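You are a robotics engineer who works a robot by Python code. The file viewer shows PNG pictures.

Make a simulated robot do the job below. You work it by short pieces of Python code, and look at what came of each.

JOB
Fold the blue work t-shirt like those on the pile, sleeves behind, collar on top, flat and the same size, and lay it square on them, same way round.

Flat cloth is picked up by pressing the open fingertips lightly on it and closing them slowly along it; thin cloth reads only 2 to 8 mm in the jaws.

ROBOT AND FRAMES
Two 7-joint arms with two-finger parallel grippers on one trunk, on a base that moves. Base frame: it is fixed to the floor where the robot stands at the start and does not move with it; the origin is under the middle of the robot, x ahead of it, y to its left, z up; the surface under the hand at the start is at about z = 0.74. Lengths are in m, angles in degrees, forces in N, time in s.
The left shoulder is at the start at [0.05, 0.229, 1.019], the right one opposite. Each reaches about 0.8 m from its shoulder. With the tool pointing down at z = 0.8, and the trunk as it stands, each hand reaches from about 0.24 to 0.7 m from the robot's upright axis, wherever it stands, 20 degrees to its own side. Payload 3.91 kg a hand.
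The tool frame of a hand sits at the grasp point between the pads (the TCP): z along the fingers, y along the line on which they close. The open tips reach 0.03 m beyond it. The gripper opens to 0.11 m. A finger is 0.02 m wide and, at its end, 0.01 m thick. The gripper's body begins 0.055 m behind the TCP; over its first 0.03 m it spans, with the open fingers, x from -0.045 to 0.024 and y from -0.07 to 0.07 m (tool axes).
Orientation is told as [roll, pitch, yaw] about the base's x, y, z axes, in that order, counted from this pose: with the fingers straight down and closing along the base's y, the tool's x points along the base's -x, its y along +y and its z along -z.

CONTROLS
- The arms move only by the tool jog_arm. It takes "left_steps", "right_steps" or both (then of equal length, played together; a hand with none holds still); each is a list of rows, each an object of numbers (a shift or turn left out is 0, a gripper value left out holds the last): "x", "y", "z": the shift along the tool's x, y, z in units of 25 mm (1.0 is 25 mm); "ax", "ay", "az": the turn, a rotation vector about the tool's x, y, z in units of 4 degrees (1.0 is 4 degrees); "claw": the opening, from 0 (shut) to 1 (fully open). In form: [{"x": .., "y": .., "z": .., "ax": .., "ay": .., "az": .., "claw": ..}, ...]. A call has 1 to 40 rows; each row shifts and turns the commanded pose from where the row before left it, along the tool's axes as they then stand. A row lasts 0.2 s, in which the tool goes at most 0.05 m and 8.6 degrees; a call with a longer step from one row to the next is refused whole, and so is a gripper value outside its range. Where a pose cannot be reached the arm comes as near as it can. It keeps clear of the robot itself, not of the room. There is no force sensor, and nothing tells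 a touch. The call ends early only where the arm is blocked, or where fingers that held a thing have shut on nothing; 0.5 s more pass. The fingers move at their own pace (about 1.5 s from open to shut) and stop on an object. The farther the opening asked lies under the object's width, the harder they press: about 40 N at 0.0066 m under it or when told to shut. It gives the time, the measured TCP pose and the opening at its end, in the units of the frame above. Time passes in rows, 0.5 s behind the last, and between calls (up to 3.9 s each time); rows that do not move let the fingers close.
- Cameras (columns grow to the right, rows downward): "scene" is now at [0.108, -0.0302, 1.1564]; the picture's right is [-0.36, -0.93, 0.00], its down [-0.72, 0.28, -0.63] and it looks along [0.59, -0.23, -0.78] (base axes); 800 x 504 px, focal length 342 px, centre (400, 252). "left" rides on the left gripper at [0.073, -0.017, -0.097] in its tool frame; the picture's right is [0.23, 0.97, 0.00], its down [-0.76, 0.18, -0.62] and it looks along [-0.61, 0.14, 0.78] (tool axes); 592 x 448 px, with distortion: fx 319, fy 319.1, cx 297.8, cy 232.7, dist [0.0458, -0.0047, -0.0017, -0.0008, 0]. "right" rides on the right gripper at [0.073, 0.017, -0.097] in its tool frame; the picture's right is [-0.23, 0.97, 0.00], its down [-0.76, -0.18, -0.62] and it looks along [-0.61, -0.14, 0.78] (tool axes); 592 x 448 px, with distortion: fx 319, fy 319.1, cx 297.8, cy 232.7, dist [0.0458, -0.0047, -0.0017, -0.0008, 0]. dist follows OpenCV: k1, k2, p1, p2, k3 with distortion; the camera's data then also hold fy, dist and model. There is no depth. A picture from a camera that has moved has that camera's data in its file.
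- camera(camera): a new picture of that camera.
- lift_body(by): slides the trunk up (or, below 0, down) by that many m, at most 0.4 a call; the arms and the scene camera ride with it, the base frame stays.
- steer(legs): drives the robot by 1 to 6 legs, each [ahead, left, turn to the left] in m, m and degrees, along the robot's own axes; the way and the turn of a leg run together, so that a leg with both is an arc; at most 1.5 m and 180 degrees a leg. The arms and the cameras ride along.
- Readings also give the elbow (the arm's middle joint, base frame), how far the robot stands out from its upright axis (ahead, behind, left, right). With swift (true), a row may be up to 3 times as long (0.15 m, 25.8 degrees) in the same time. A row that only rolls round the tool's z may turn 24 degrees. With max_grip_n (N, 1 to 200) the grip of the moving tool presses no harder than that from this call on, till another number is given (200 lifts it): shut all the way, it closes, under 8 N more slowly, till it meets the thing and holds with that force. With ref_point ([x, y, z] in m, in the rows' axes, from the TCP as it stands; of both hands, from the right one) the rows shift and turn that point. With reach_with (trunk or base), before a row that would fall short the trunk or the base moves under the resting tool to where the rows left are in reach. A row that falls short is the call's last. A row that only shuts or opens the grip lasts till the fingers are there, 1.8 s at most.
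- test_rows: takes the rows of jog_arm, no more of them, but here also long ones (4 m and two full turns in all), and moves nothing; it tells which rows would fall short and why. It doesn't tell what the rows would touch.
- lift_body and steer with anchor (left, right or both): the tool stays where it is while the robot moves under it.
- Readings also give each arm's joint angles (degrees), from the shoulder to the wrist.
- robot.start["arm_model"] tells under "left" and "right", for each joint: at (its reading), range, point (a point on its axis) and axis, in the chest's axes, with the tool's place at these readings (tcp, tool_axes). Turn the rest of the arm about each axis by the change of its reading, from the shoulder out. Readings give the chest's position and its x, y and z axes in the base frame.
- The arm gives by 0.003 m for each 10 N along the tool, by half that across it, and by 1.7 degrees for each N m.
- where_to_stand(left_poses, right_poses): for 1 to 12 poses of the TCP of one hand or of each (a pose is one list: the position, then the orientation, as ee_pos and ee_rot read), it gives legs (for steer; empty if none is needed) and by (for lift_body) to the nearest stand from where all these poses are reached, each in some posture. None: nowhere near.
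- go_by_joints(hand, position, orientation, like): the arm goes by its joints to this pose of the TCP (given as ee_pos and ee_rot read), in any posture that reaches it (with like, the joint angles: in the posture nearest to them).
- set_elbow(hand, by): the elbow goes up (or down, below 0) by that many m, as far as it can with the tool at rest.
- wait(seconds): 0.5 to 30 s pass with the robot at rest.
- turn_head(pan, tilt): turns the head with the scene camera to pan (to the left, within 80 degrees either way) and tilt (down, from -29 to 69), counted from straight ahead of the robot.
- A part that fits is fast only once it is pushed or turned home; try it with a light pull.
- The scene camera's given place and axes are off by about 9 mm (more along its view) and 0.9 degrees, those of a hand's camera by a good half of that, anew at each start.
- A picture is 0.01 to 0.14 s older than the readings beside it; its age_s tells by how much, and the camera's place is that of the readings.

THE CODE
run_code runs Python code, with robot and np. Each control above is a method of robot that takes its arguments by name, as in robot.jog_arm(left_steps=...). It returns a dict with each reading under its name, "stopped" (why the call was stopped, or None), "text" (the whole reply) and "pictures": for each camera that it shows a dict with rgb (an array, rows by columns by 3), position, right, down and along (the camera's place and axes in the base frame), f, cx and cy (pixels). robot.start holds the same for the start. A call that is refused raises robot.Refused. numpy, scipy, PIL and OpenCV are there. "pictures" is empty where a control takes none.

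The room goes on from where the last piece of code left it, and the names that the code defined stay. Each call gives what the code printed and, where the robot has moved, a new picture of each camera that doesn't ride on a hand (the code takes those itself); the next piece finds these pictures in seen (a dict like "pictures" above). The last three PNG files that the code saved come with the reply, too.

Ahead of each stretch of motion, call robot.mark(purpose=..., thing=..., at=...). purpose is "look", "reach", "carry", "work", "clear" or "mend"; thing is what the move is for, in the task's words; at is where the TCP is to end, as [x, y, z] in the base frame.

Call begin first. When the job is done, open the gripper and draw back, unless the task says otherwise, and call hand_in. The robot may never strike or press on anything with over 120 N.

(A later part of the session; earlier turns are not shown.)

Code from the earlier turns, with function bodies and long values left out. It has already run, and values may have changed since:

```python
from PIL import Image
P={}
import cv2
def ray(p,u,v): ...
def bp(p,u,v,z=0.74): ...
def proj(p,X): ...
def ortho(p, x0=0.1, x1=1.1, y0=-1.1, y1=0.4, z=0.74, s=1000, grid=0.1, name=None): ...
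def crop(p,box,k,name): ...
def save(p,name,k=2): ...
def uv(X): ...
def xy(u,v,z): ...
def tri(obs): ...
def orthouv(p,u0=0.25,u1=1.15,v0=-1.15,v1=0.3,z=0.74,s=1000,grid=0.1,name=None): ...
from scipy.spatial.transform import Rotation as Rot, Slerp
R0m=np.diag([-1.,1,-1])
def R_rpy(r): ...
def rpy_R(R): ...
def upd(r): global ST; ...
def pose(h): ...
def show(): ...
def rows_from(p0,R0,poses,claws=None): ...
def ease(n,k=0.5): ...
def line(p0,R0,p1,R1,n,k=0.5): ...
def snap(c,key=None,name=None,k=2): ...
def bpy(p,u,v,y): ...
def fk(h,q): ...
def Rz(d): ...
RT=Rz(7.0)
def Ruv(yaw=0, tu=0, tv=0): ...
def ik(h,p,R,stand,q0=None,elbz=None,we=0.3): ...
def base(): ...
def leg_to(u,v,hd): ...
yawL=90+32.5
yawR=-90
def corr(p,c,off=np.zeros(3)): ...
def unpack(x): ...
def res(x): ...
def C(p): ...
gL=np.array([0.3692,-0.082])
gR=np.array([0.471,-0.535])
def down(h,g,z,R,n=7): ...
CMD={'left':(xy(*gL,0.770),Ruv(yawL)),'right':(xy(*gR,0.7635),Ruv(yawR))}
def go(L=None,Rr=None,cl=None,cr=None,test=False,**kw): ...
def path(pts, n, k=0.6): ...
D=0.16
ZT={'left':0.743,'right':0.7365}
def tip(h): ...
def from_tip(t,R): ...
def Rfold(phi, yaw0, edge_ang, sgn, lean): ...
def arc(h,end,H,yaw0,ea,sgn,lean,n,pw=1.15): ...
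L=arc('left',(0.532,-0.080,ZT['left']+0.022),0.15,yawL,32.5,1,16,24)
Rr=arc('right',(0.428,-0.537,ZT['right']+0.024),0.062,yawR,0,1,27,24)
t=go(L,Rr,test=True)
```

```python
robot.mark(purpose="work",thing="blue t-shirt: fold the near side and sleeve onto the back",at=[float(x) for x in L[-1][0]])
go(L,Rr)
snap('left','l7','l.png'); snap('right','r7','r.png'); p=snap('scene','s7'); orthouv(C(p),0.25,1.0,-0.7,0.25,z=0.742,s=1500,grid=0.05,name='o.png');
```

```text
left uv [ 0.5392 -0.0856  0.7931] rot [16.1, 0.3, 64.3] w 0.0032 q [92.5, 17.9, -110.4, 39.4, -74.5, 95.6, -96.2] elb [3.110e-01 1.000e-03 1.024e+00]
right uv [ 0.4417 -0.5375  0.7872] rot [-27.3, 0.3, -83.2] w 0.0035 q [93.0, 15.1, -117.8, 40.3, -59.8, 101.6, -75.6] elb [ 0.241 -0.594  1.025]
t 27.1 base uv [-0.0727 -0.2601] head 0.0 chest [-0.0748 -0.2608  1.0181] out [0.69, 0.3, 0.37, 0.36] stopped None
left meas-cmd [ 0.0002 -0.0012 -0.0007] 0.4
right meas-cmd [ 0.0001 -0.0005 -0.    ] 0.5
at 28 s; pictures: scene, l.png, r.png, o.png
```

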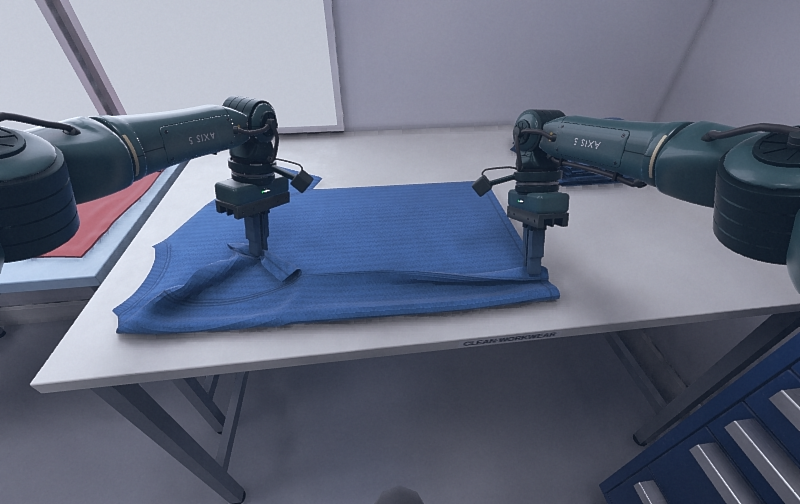

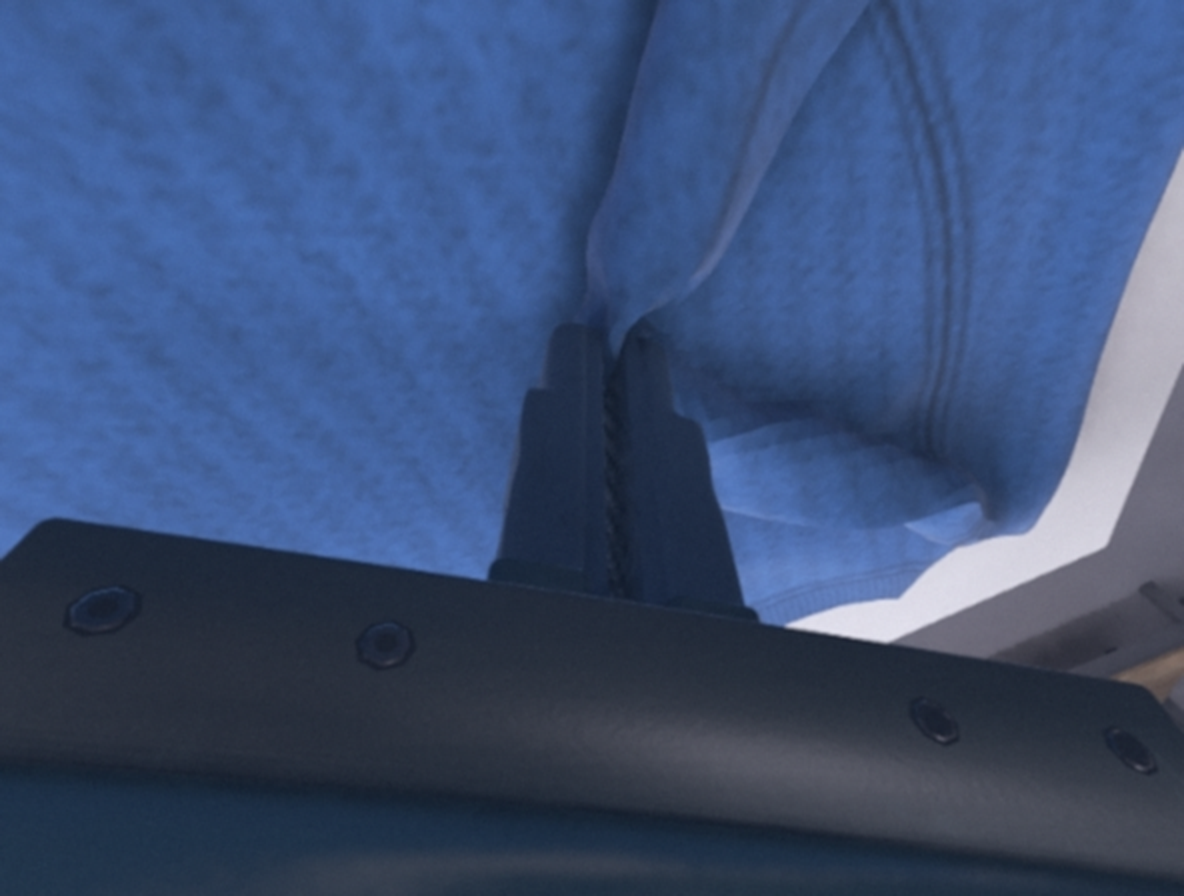

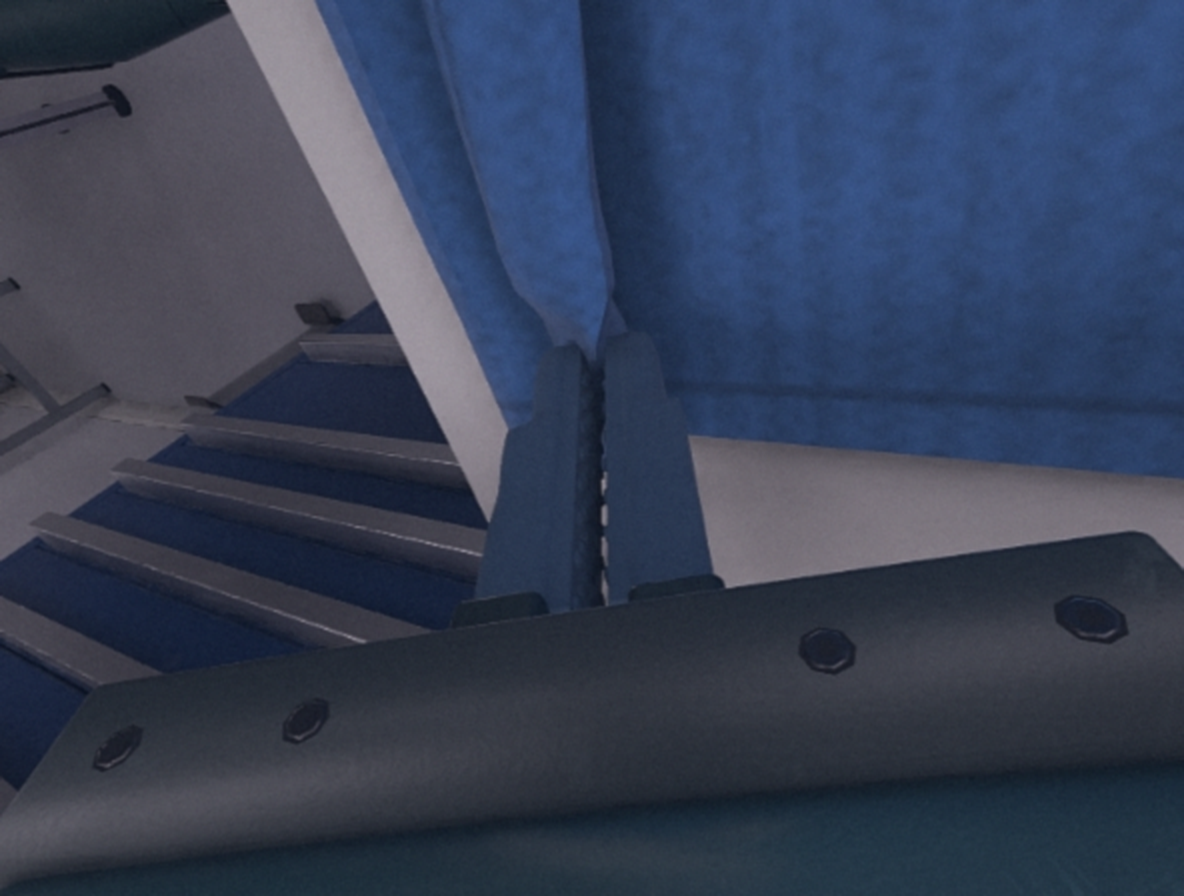

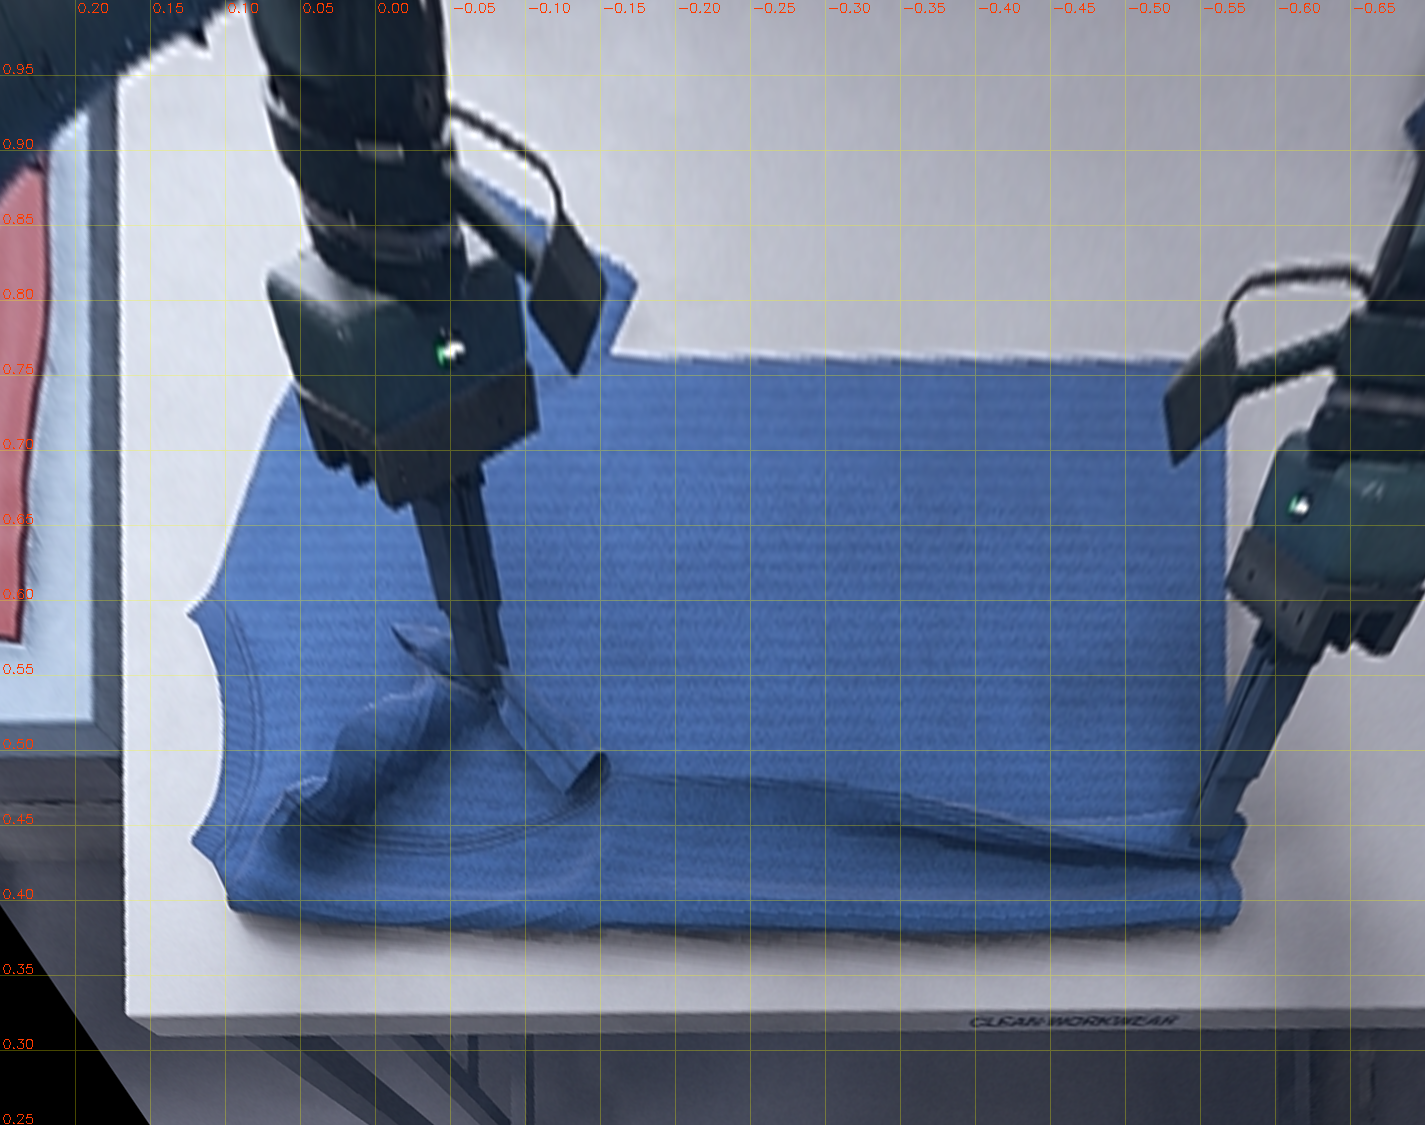

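```python
crop(P['s7'],(100,200,330,350),7,'c.png')
crop(P['l7'],(300,140,592,330),5,'c2.png')
```

```text
at 28 s; pictures: c.png, c2.png
```

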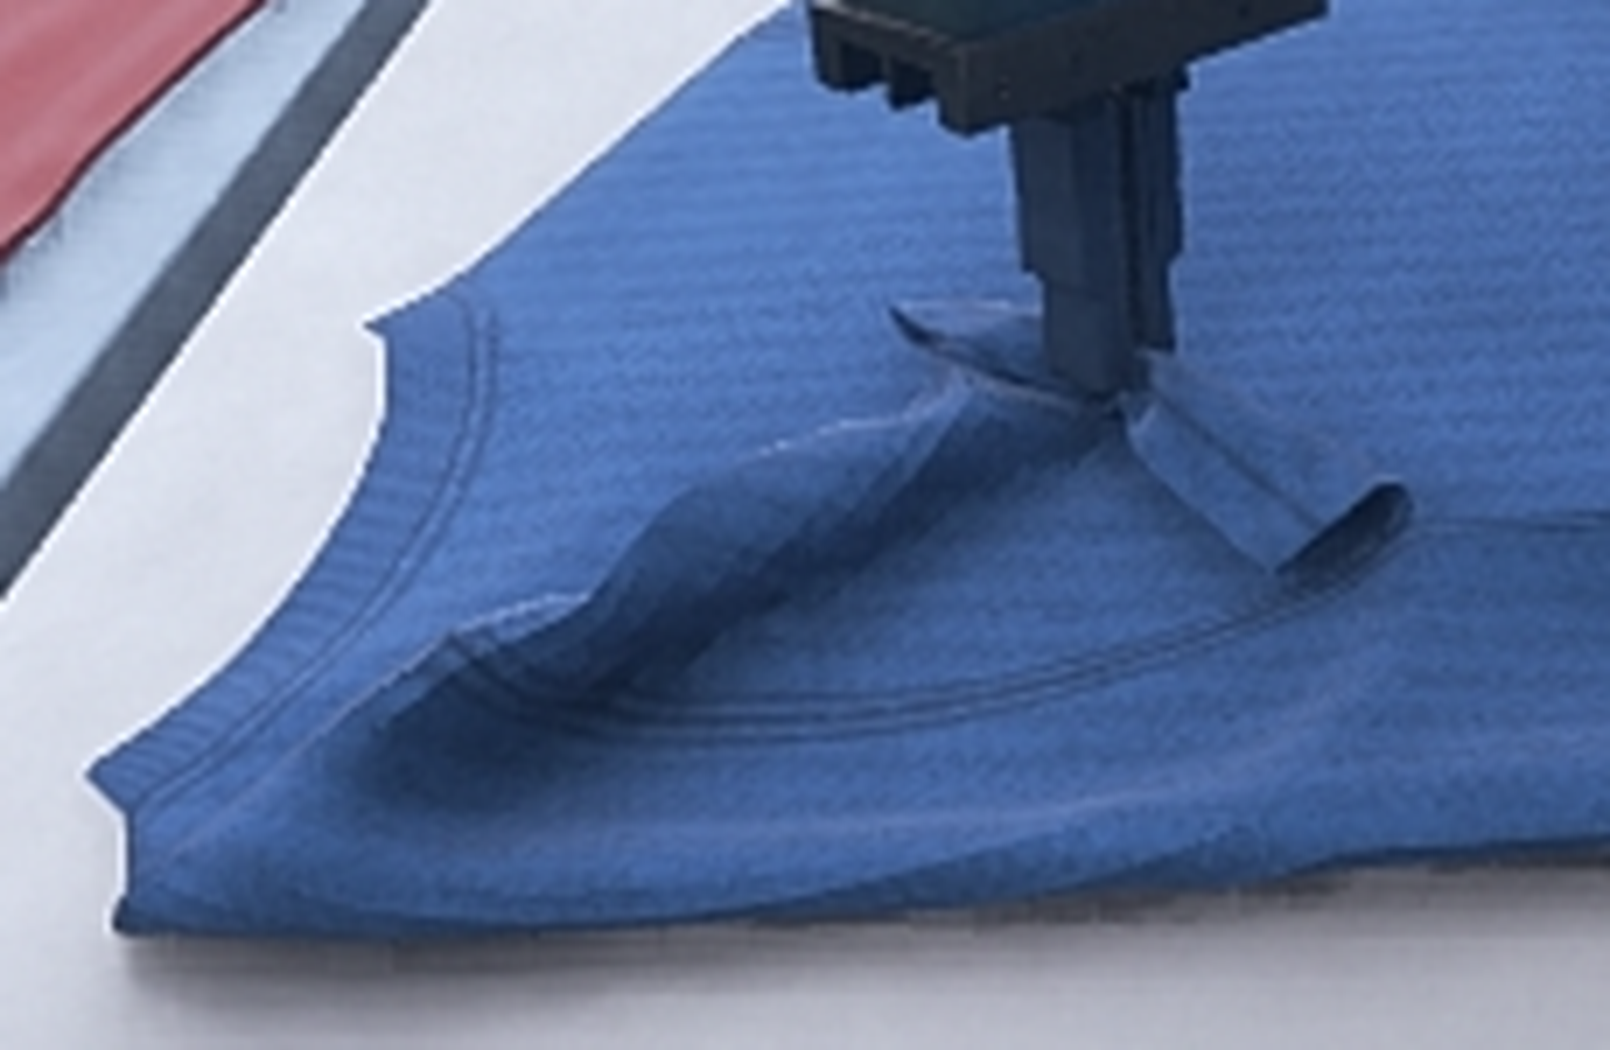

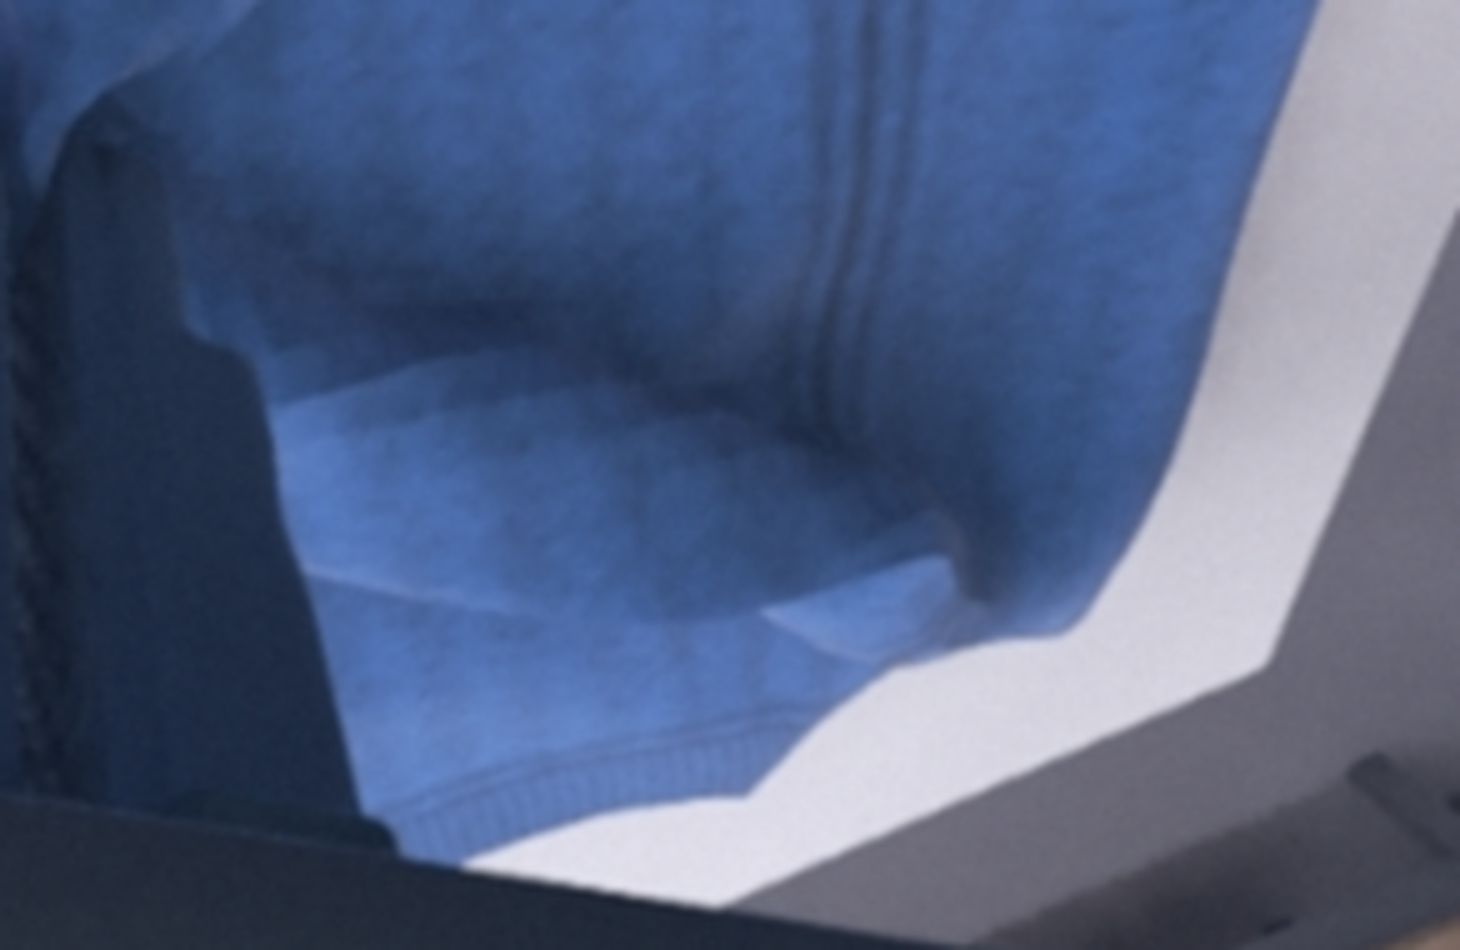

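```python
n2=np.array([0.843,-0.537,0]); tL=tip('left'); tR=tip('right'); up=np.array([0,0,1.]); uu=np.array([1.,0,0])
L=path([CMD['left'],from_tip(tL+n2*0.02-up*0.003,Rfold(180,yawL,32.5,1,12)),from_tip(tL+n2*0.055,Rfold(180,yawL,32.5,1,2)),from_tip(tL+n2*0.06+up*0.04,Rfold(180,yawL,32.5,1,-3)),from_tip(tL+n2*0.03+up*0.11,Rfold(180,yawL,32.5,1,-3))],14,0.8)
Rr=path([CMD['right'],from_tip(tR+uu*0.02-up*0.003,Ruv(yawR,-21)),from_tip(tR+uu*0.06-up*0.002,Ruv(yawR,-10)),from_tip(tR+uu*0.075+up*0.04,Ruv(yawR,-3)),from_tip(tR+uu*0.07+up*0.11,Ruv(yawR,0))],14,0.8)
cl=[0.1,0.2,0.3,0.33]
t=go(L,Rr,cl,cl,test=True)
if 'every row' in t['text']:
    robot.mark(purpose="clear",thing="near side of the blue t-shirt",at=[float(x) for x in L[-1][0]])
    go(L,Rr,cl,cl)
    snap('left','l8','l.png'); snap('right','r8'); p=snap('scene','s8'); crop(p,(100,150,580,350),3,'c.png'); orthouv(C(p),0.25,1.0,-0.7,0.25,z=0.742,s=1500,grid=0.05,name='o.png');
```

```text
every row is in reach
left uv [ 0.557  -0.0955  0.9038] rot [-2.8, 0.2, 64.3] w 0.0359 q [105.7, 28.8, -107.1, 57.4, -73.3, 86.9, -89.2] elb [0.288 0.059 1.089]
right uv [ 0.4985 -0.5376  0.9006] rot [0.0, 0.0, -83.2] w 0.0365 q [109.1, 22.6, -116.1, 56.0, -65.1, 85.4, -68.4] elb [ 0.213 -0.63   1.106]
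t 30.9 base uv [-0.0727 -0.2601] head 0.0 chest [-0.0748 -0.2607  1.0185] out [0.66, 0.3, 0.43, 0.4] stopped None
left meas-cmd [ 0.001  -0.0002 -0.0012] 0.3
right meas-cmd [ 0.0005 -0.0006  0.0001] 0.2
at 31 s; pictures: scene, l.png, c.png, o.png
```

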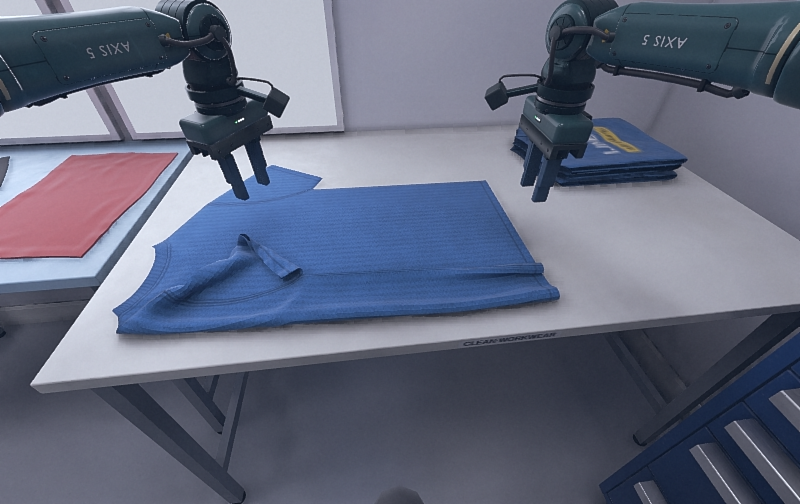

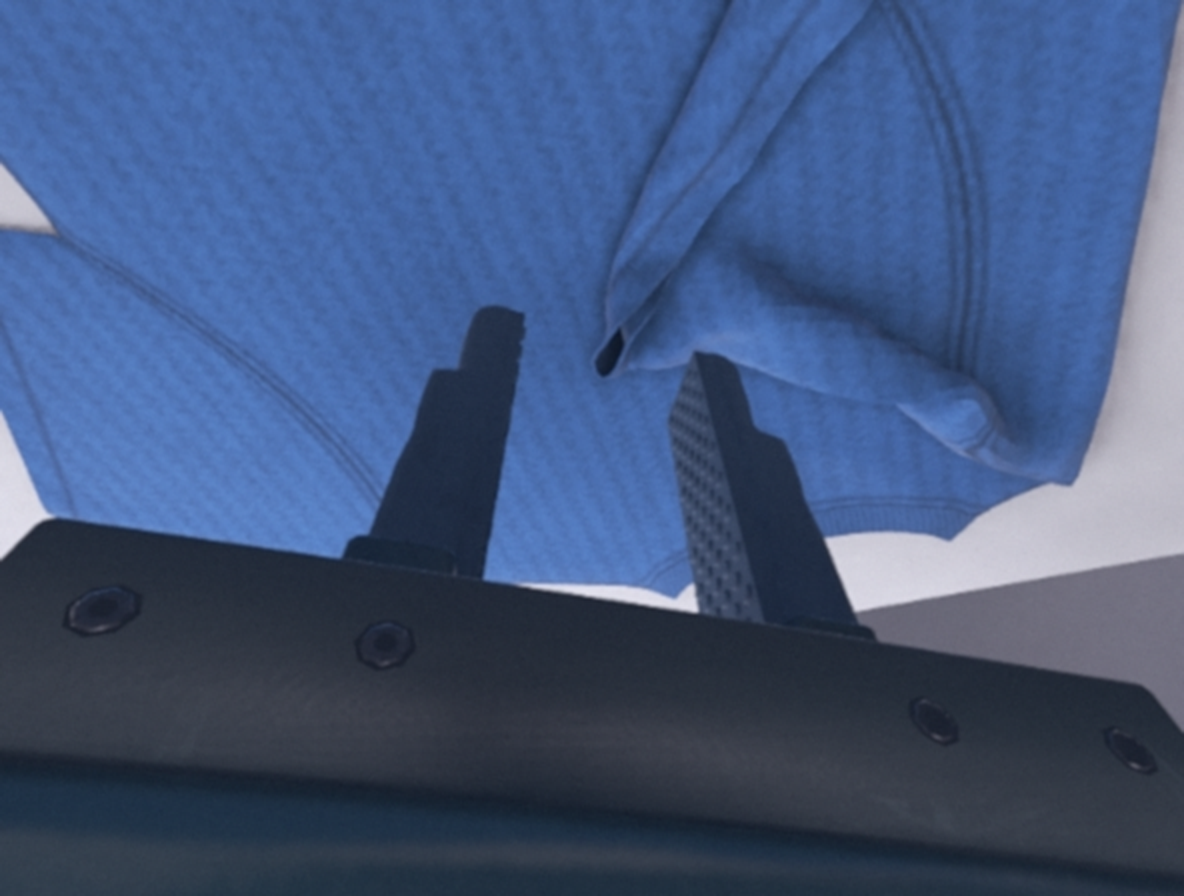

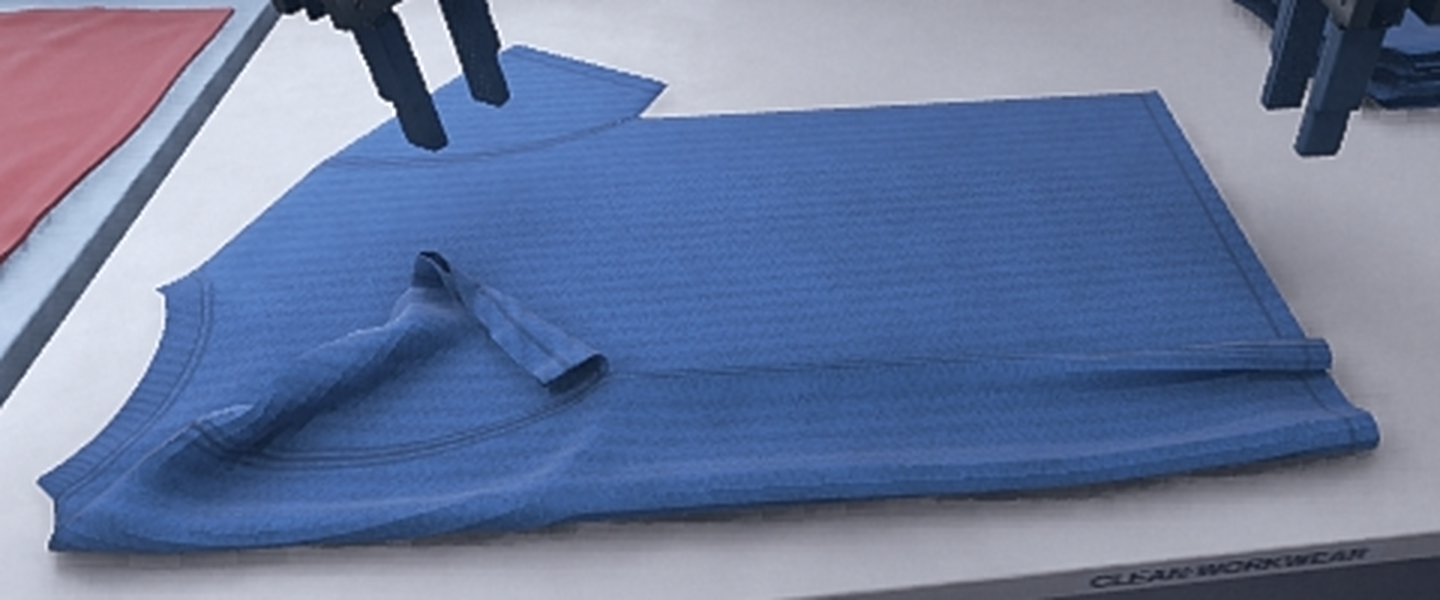

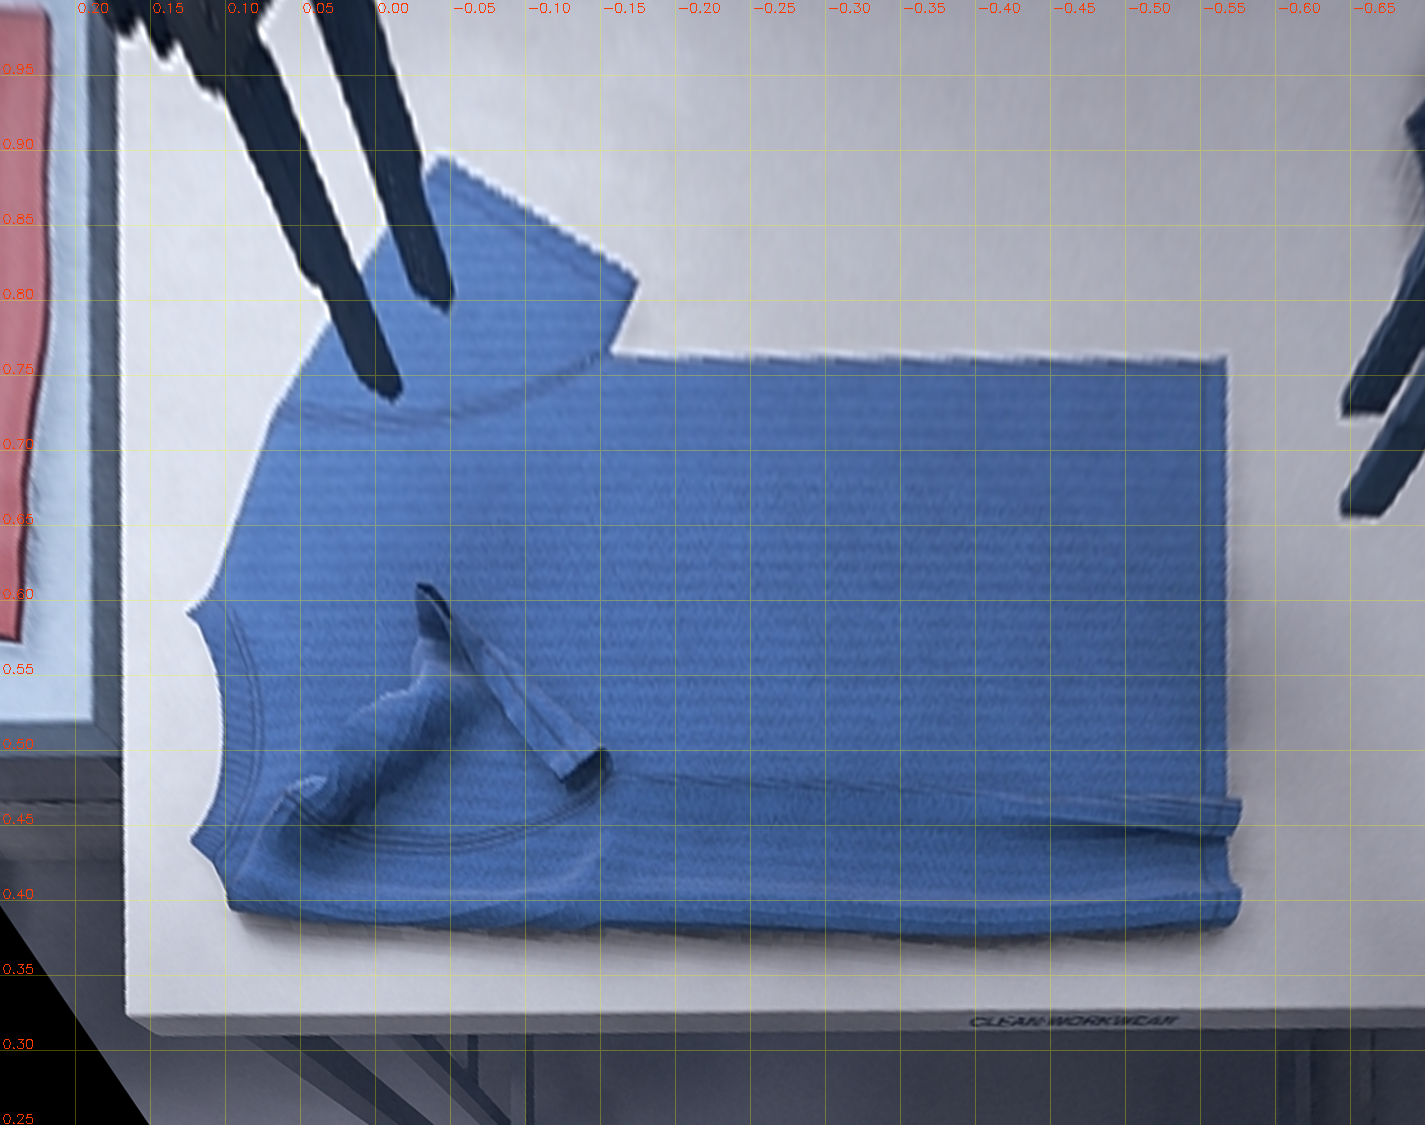

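```python
def enh(p,box,k,name,grid=10):
    im=Image.fromarray(p['rgb']).crop(box); im=im.resize((im.width*k,im.height*k),Image.BICUBIC)
    a=np.array(im).astype(float); g=a.mean(2); m=a[...,2]>a[...,0]*1.35
    lo,hi=np.percentile(g[m],[0.5,99.8]); a=np.clip((a-lo*0.7)/(hi*1.25-lo*0.7),0,1)*255
    a=a.astype(np.uint8).copy()
    for x in range(-(-box[0]//grid)*grid,box[2],grid):
        c=int((x-box[0])*k); cv2.line(a,(c,0),(c,8),(255,255,0),1)
        if x%(2*grid)==0: cv2.putText(a,str(x),(c-12,22),0,0.45,(255,60,0),1)
    for y in range(-(-box[1]//grid)*grid,box[3],grid):
        c=int((y-box[1])*k); cv2.line(a,(0,c),(8,c),(255,255,0),1)
        if y%(2*grid)==0: cv2.putText(a,str(y),(10,c+4),0,0.45,(255,60,0),1)
    Image.fromarray(a).save(name)
enh(P['s8'],(110,220,320,340),7,'c.png'); enh(P['l8'],(270,0,580,280),5,'c2.png'); save(P['r8'],'r.png')
```

```text
at 31 s; pictures: c.png, c2.png, r.png
```

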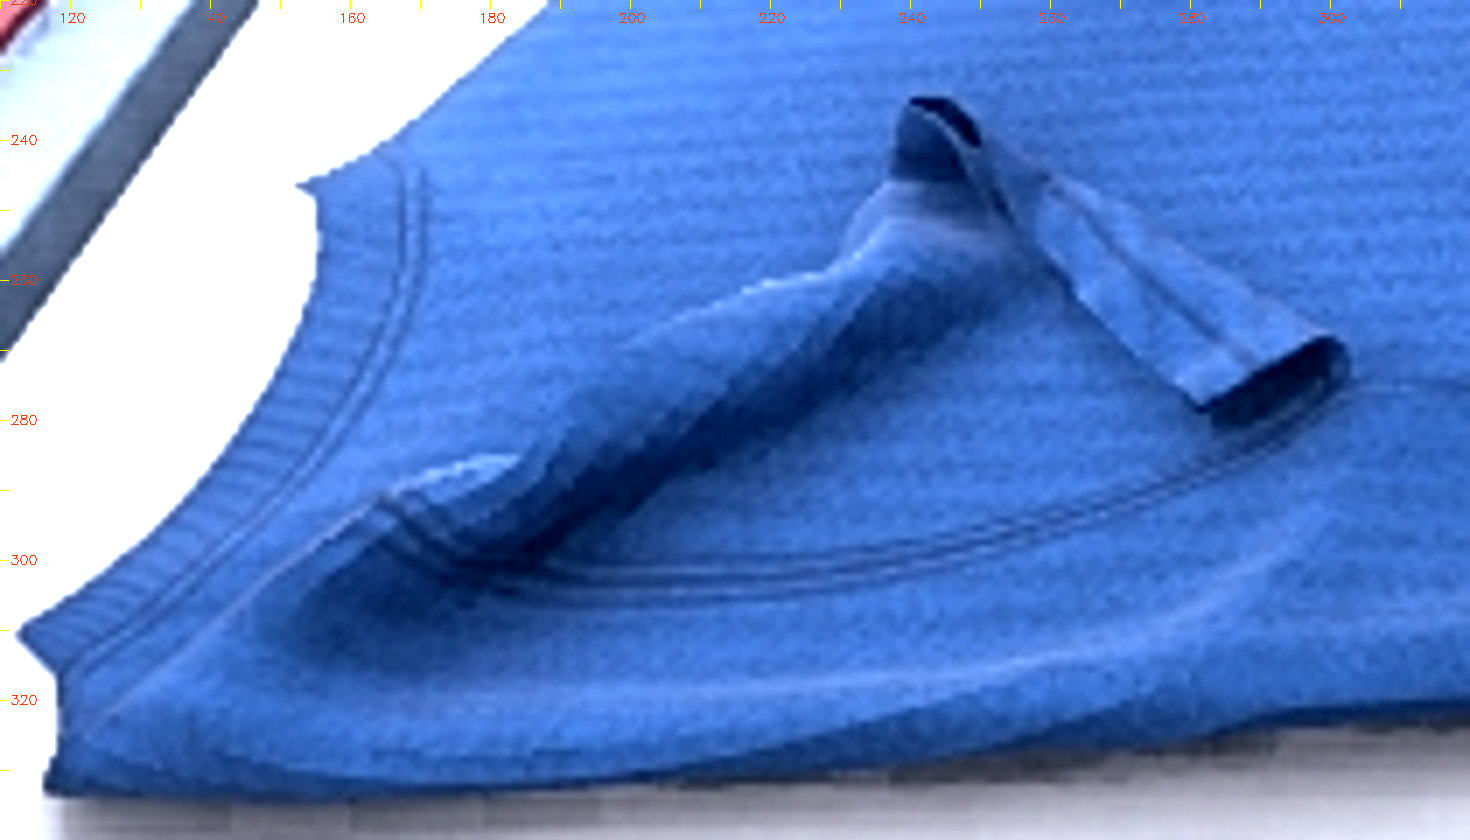

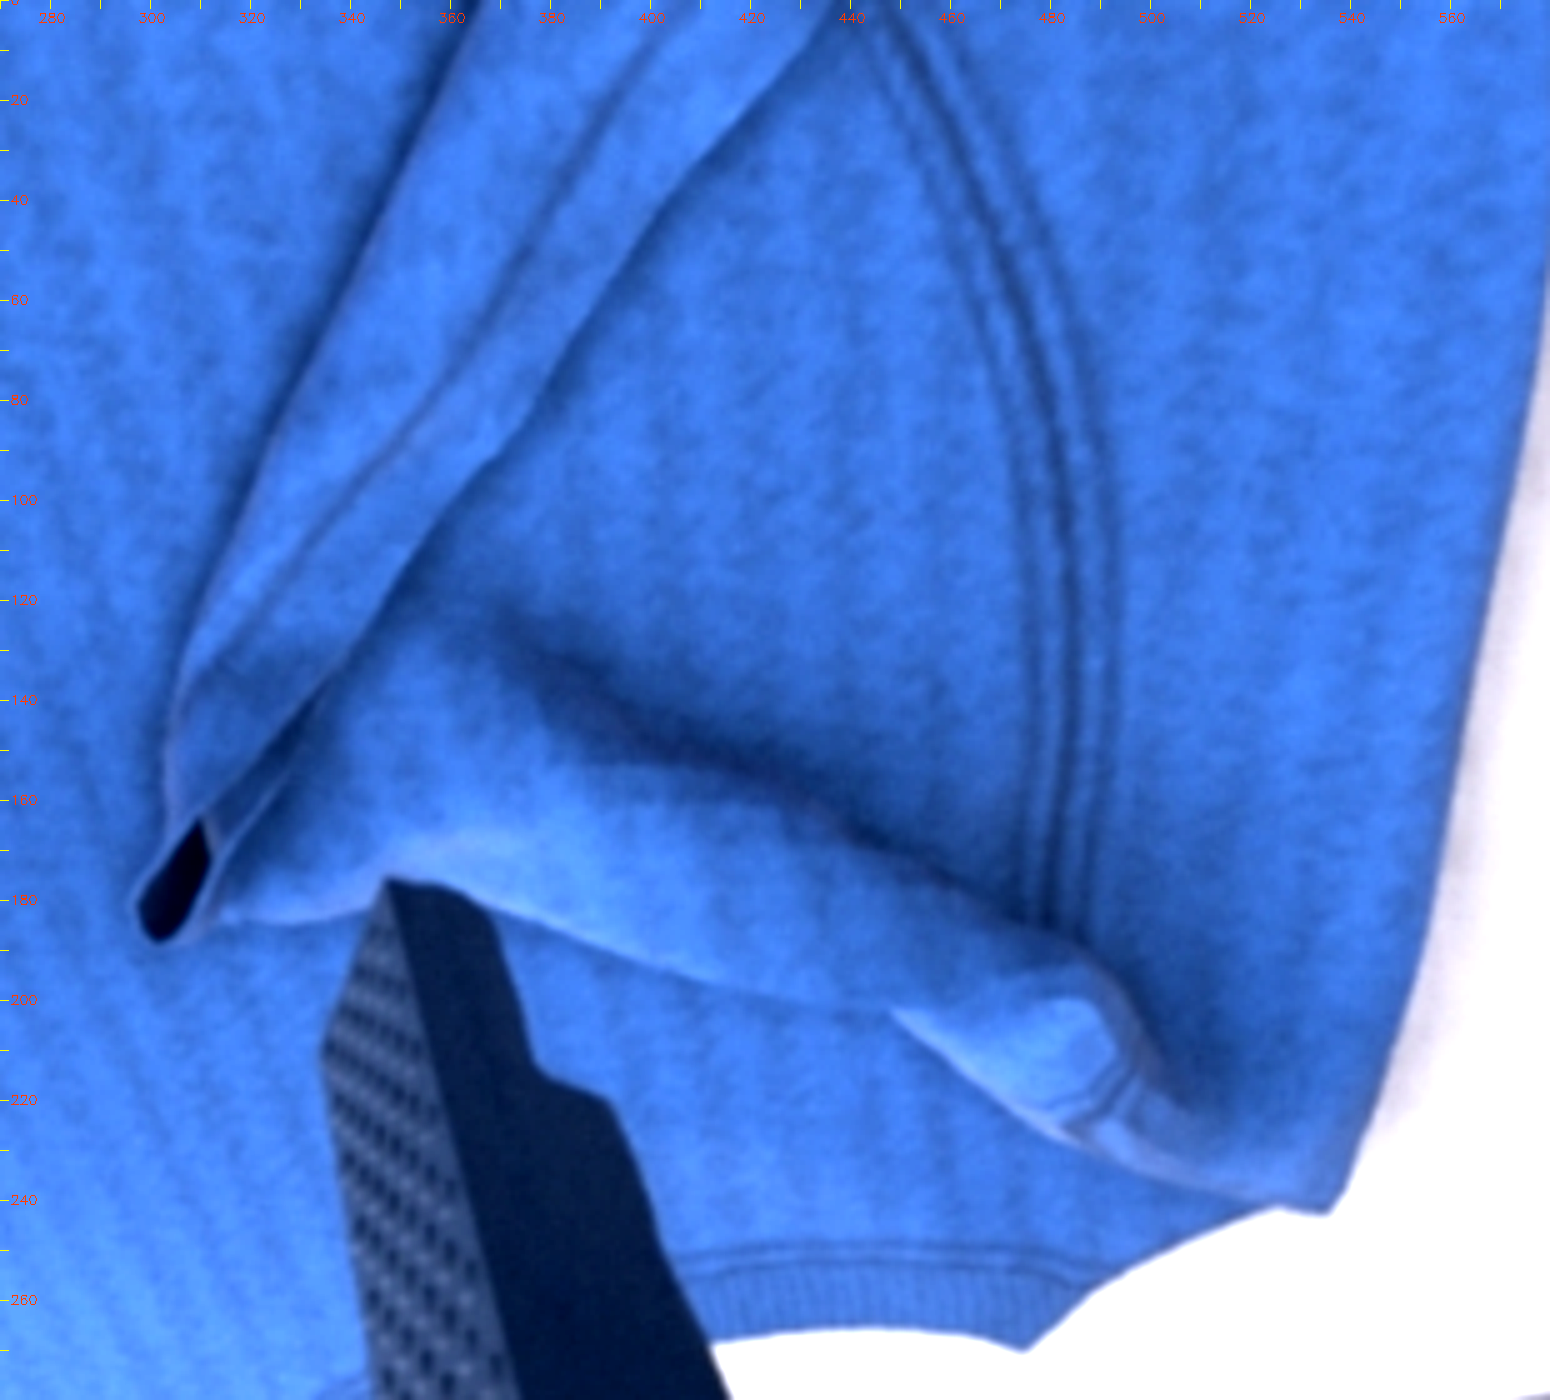

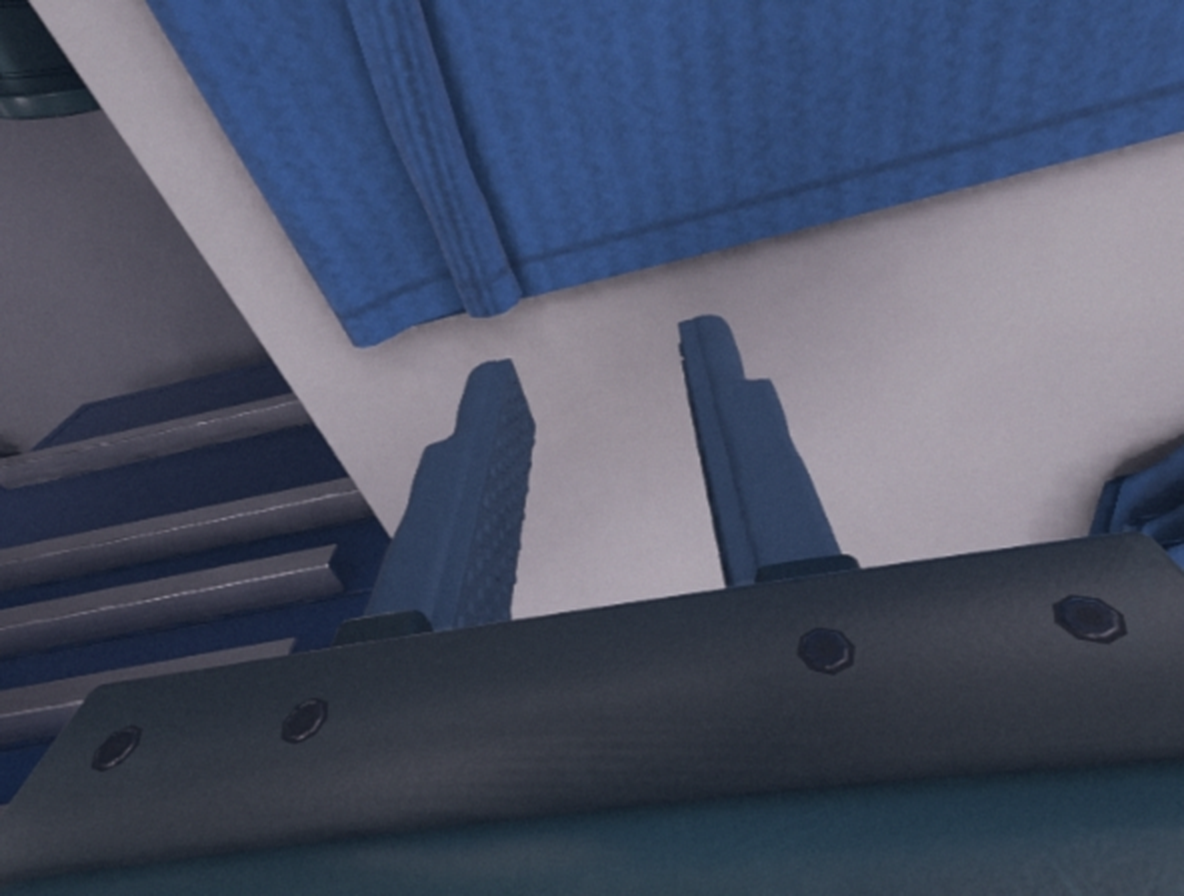

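```python
a,b=C(P['s8']),C(P['l8'])
for n,o1,o2 in [('cone tip',(240,234.5),(301,188)),('cone notch',(249,240),(310,163)),('shoulder seam',(164,290.5),(485,226)),('kink',(184,285),(448,202)),('neck near',(112,310.5),(475,270)),('neck far',(152,246.5),(339,298.5)),('fold corner',(116,333),(536,243)),('cuff lo',(281,278.5),(436,2))]:
    X,e=tri([(a,*o1),(b,*o2)]); print(n,uv(X).round(4),e)
a2=C(P['r8'])
for n,o1,o2 in [('hem lip',(543,273),(236,158)),('hem loop',(559,292),(182,173))]:
    X,e=tri([(a,*o1),(a2,*o2)]); print(n,uv(X).round(4),e)
orthouv(b,0.35,0.65,-0.2,0.16,z=0.755,s=3500,grid=0.02,name='o.png'); crop(P['s8'],(440,240,580,320),10,'c.png')
```

```text
cone tip [ 0.5826 -0.0384  0.7621] [array([-1.1, -0.3]), array([-0.8, -2.2])]
cone notch [ 0.569  -0.056   0.7583] [array([-1.2, -0.2]), array([-0.9, -2.5])]
shoulder seam [0.4445 0.0395 0.7712] [array([-1.6, -0.6]), array([-0.6, -2.6])]
kink [0.4669 0.0213 0.7553] [array([0.6, 0.2]), array([0.2, 1. ])]
neck near [0.4423 0.1277 0.7385] [array([-1. , -0.4]), array([-0.3, -1.3])]
neck far [0.5926 0.1282 0.7411] [array([-1.1, -0.7]), array([-0.2, -1.7])]
fold corner [0.3918 0.0957 0.7465] [array([-2. , -0.7]), array([-0.7, -2.7])]
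cuff lo [ 0.4657 -0.1275  0.7545] [array([-0.6,  0. ]), array([-0.5, -1.8])]
hem lip [ 0.4349 -0.5658  0.749 ] [array([ 0.5, -0.1]), array([-0.1, -1. ])]
hem loop [ 0.3867 -0.5677  0.7539] [array([-0.4,  0.1]), array([0. , 0.7])]
at 31 s; pictures: o.png, c.png
```

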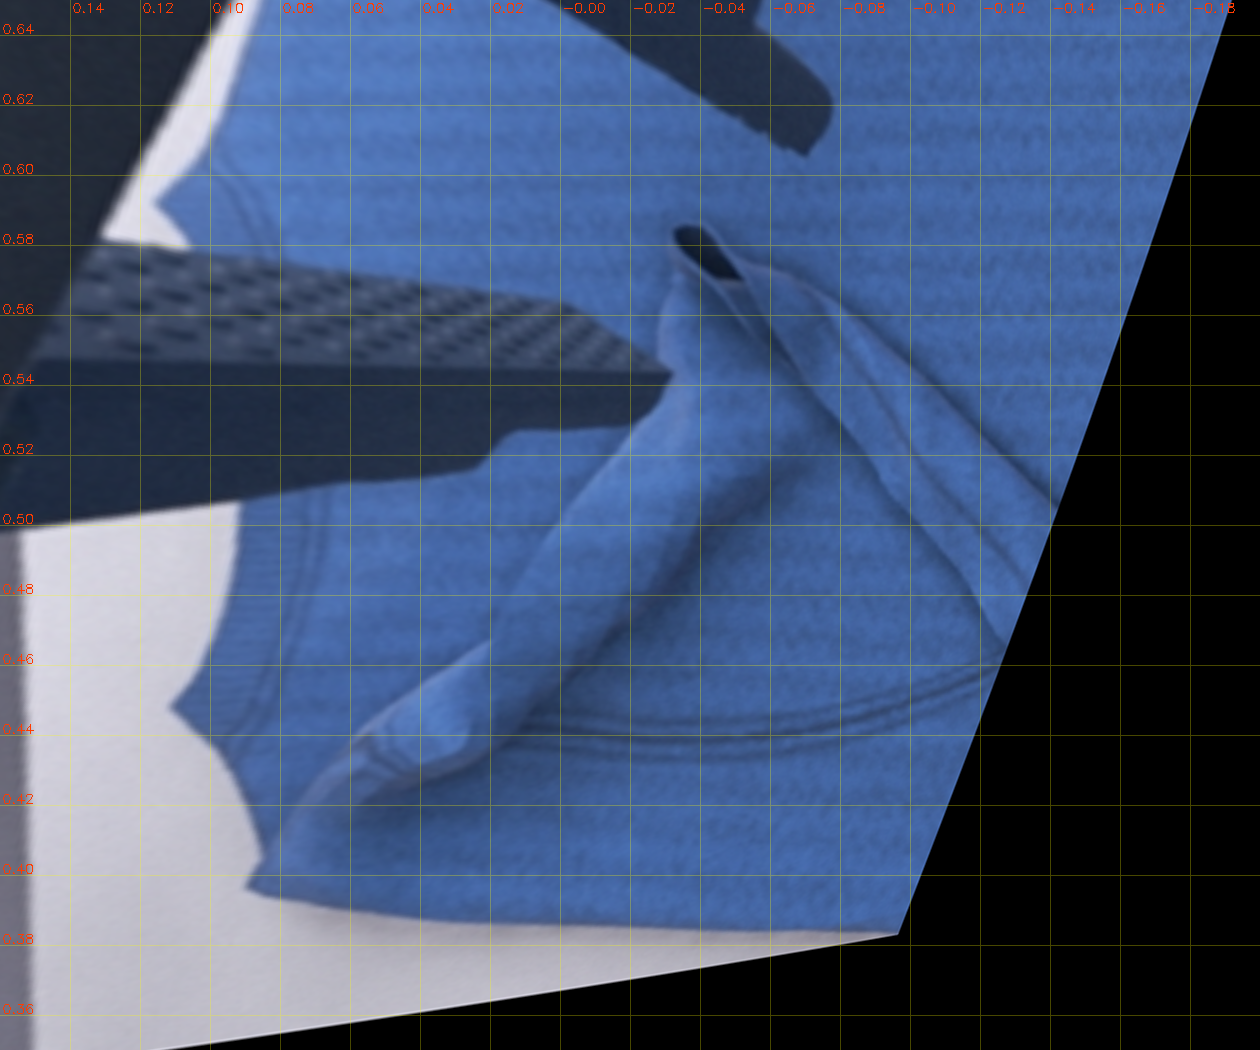

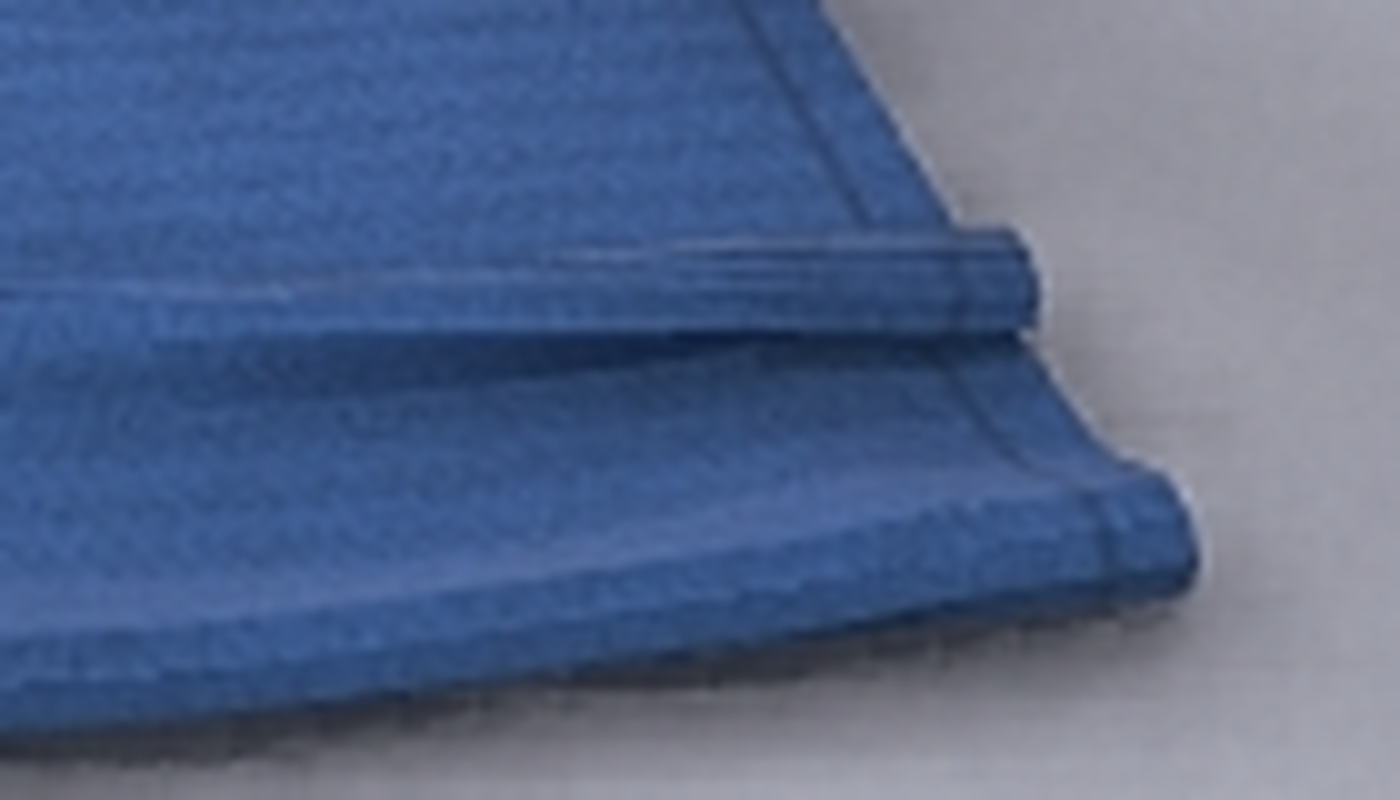

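```python
yl=90-35
L=path([CMD['left'],from_tip((0.475,-0.048,0.81),Ruv(yl)),from_tip((0.454,-0.036,0.770),Ruv(yl)),from_tip((0.452,-0.034,0.746),Ruv(yl))],9,0.9)
Rr=path([CMD['right'],from_tip((0.43,-0.537,0.80),Ruv(yawR)),from_tip((0.415,-0.537,0.765),Ruv(yawR)),from_tip((0.415,-0.537,0.7405),Ruv(yawR))],9,0.9)
robot.mark(purpose="mend",thing="curled sleeve and hem edge of the blue t-shirt",at=[float(x) for x in L[-1][0]])
go(L,Rr,0.62,0.0)
snap('left','l9','l.png'); snap('right','r9','r.png');
```

```text
left uv [ 0.4521 -0.0342  0.7768] rot [0.0, 0.1, 61.9] w 0.068 q [100.5, 50.3, -114.4, 91.8, -83.5, 73.5, -79.0] elb [0.238 0.16  1.049]
right uv [ 0.4148 -0.5374  0.771 ] rot [0.0, 0.1, -83.3] w 0.0 q [104.3, 35.5, -122.9, 86.0, -75.5, 67.1, -52.5] elb [ 0.182 -0.69   1.073]
t 33.1 base uv [-0.0727 -0.2602] head 0.0 chest [-0.0753 -0.2609  1.0188] out [0.58, 0.3, 0.53, 0.47] stopped None
left meas-cmd [ 0.0001 -0.0002  0.0008] 0.1
right meas-cmd [-0.0002 -0.0004  0.0005] 0.3
at 33 s; pictures: scene, l.png, r.png
```

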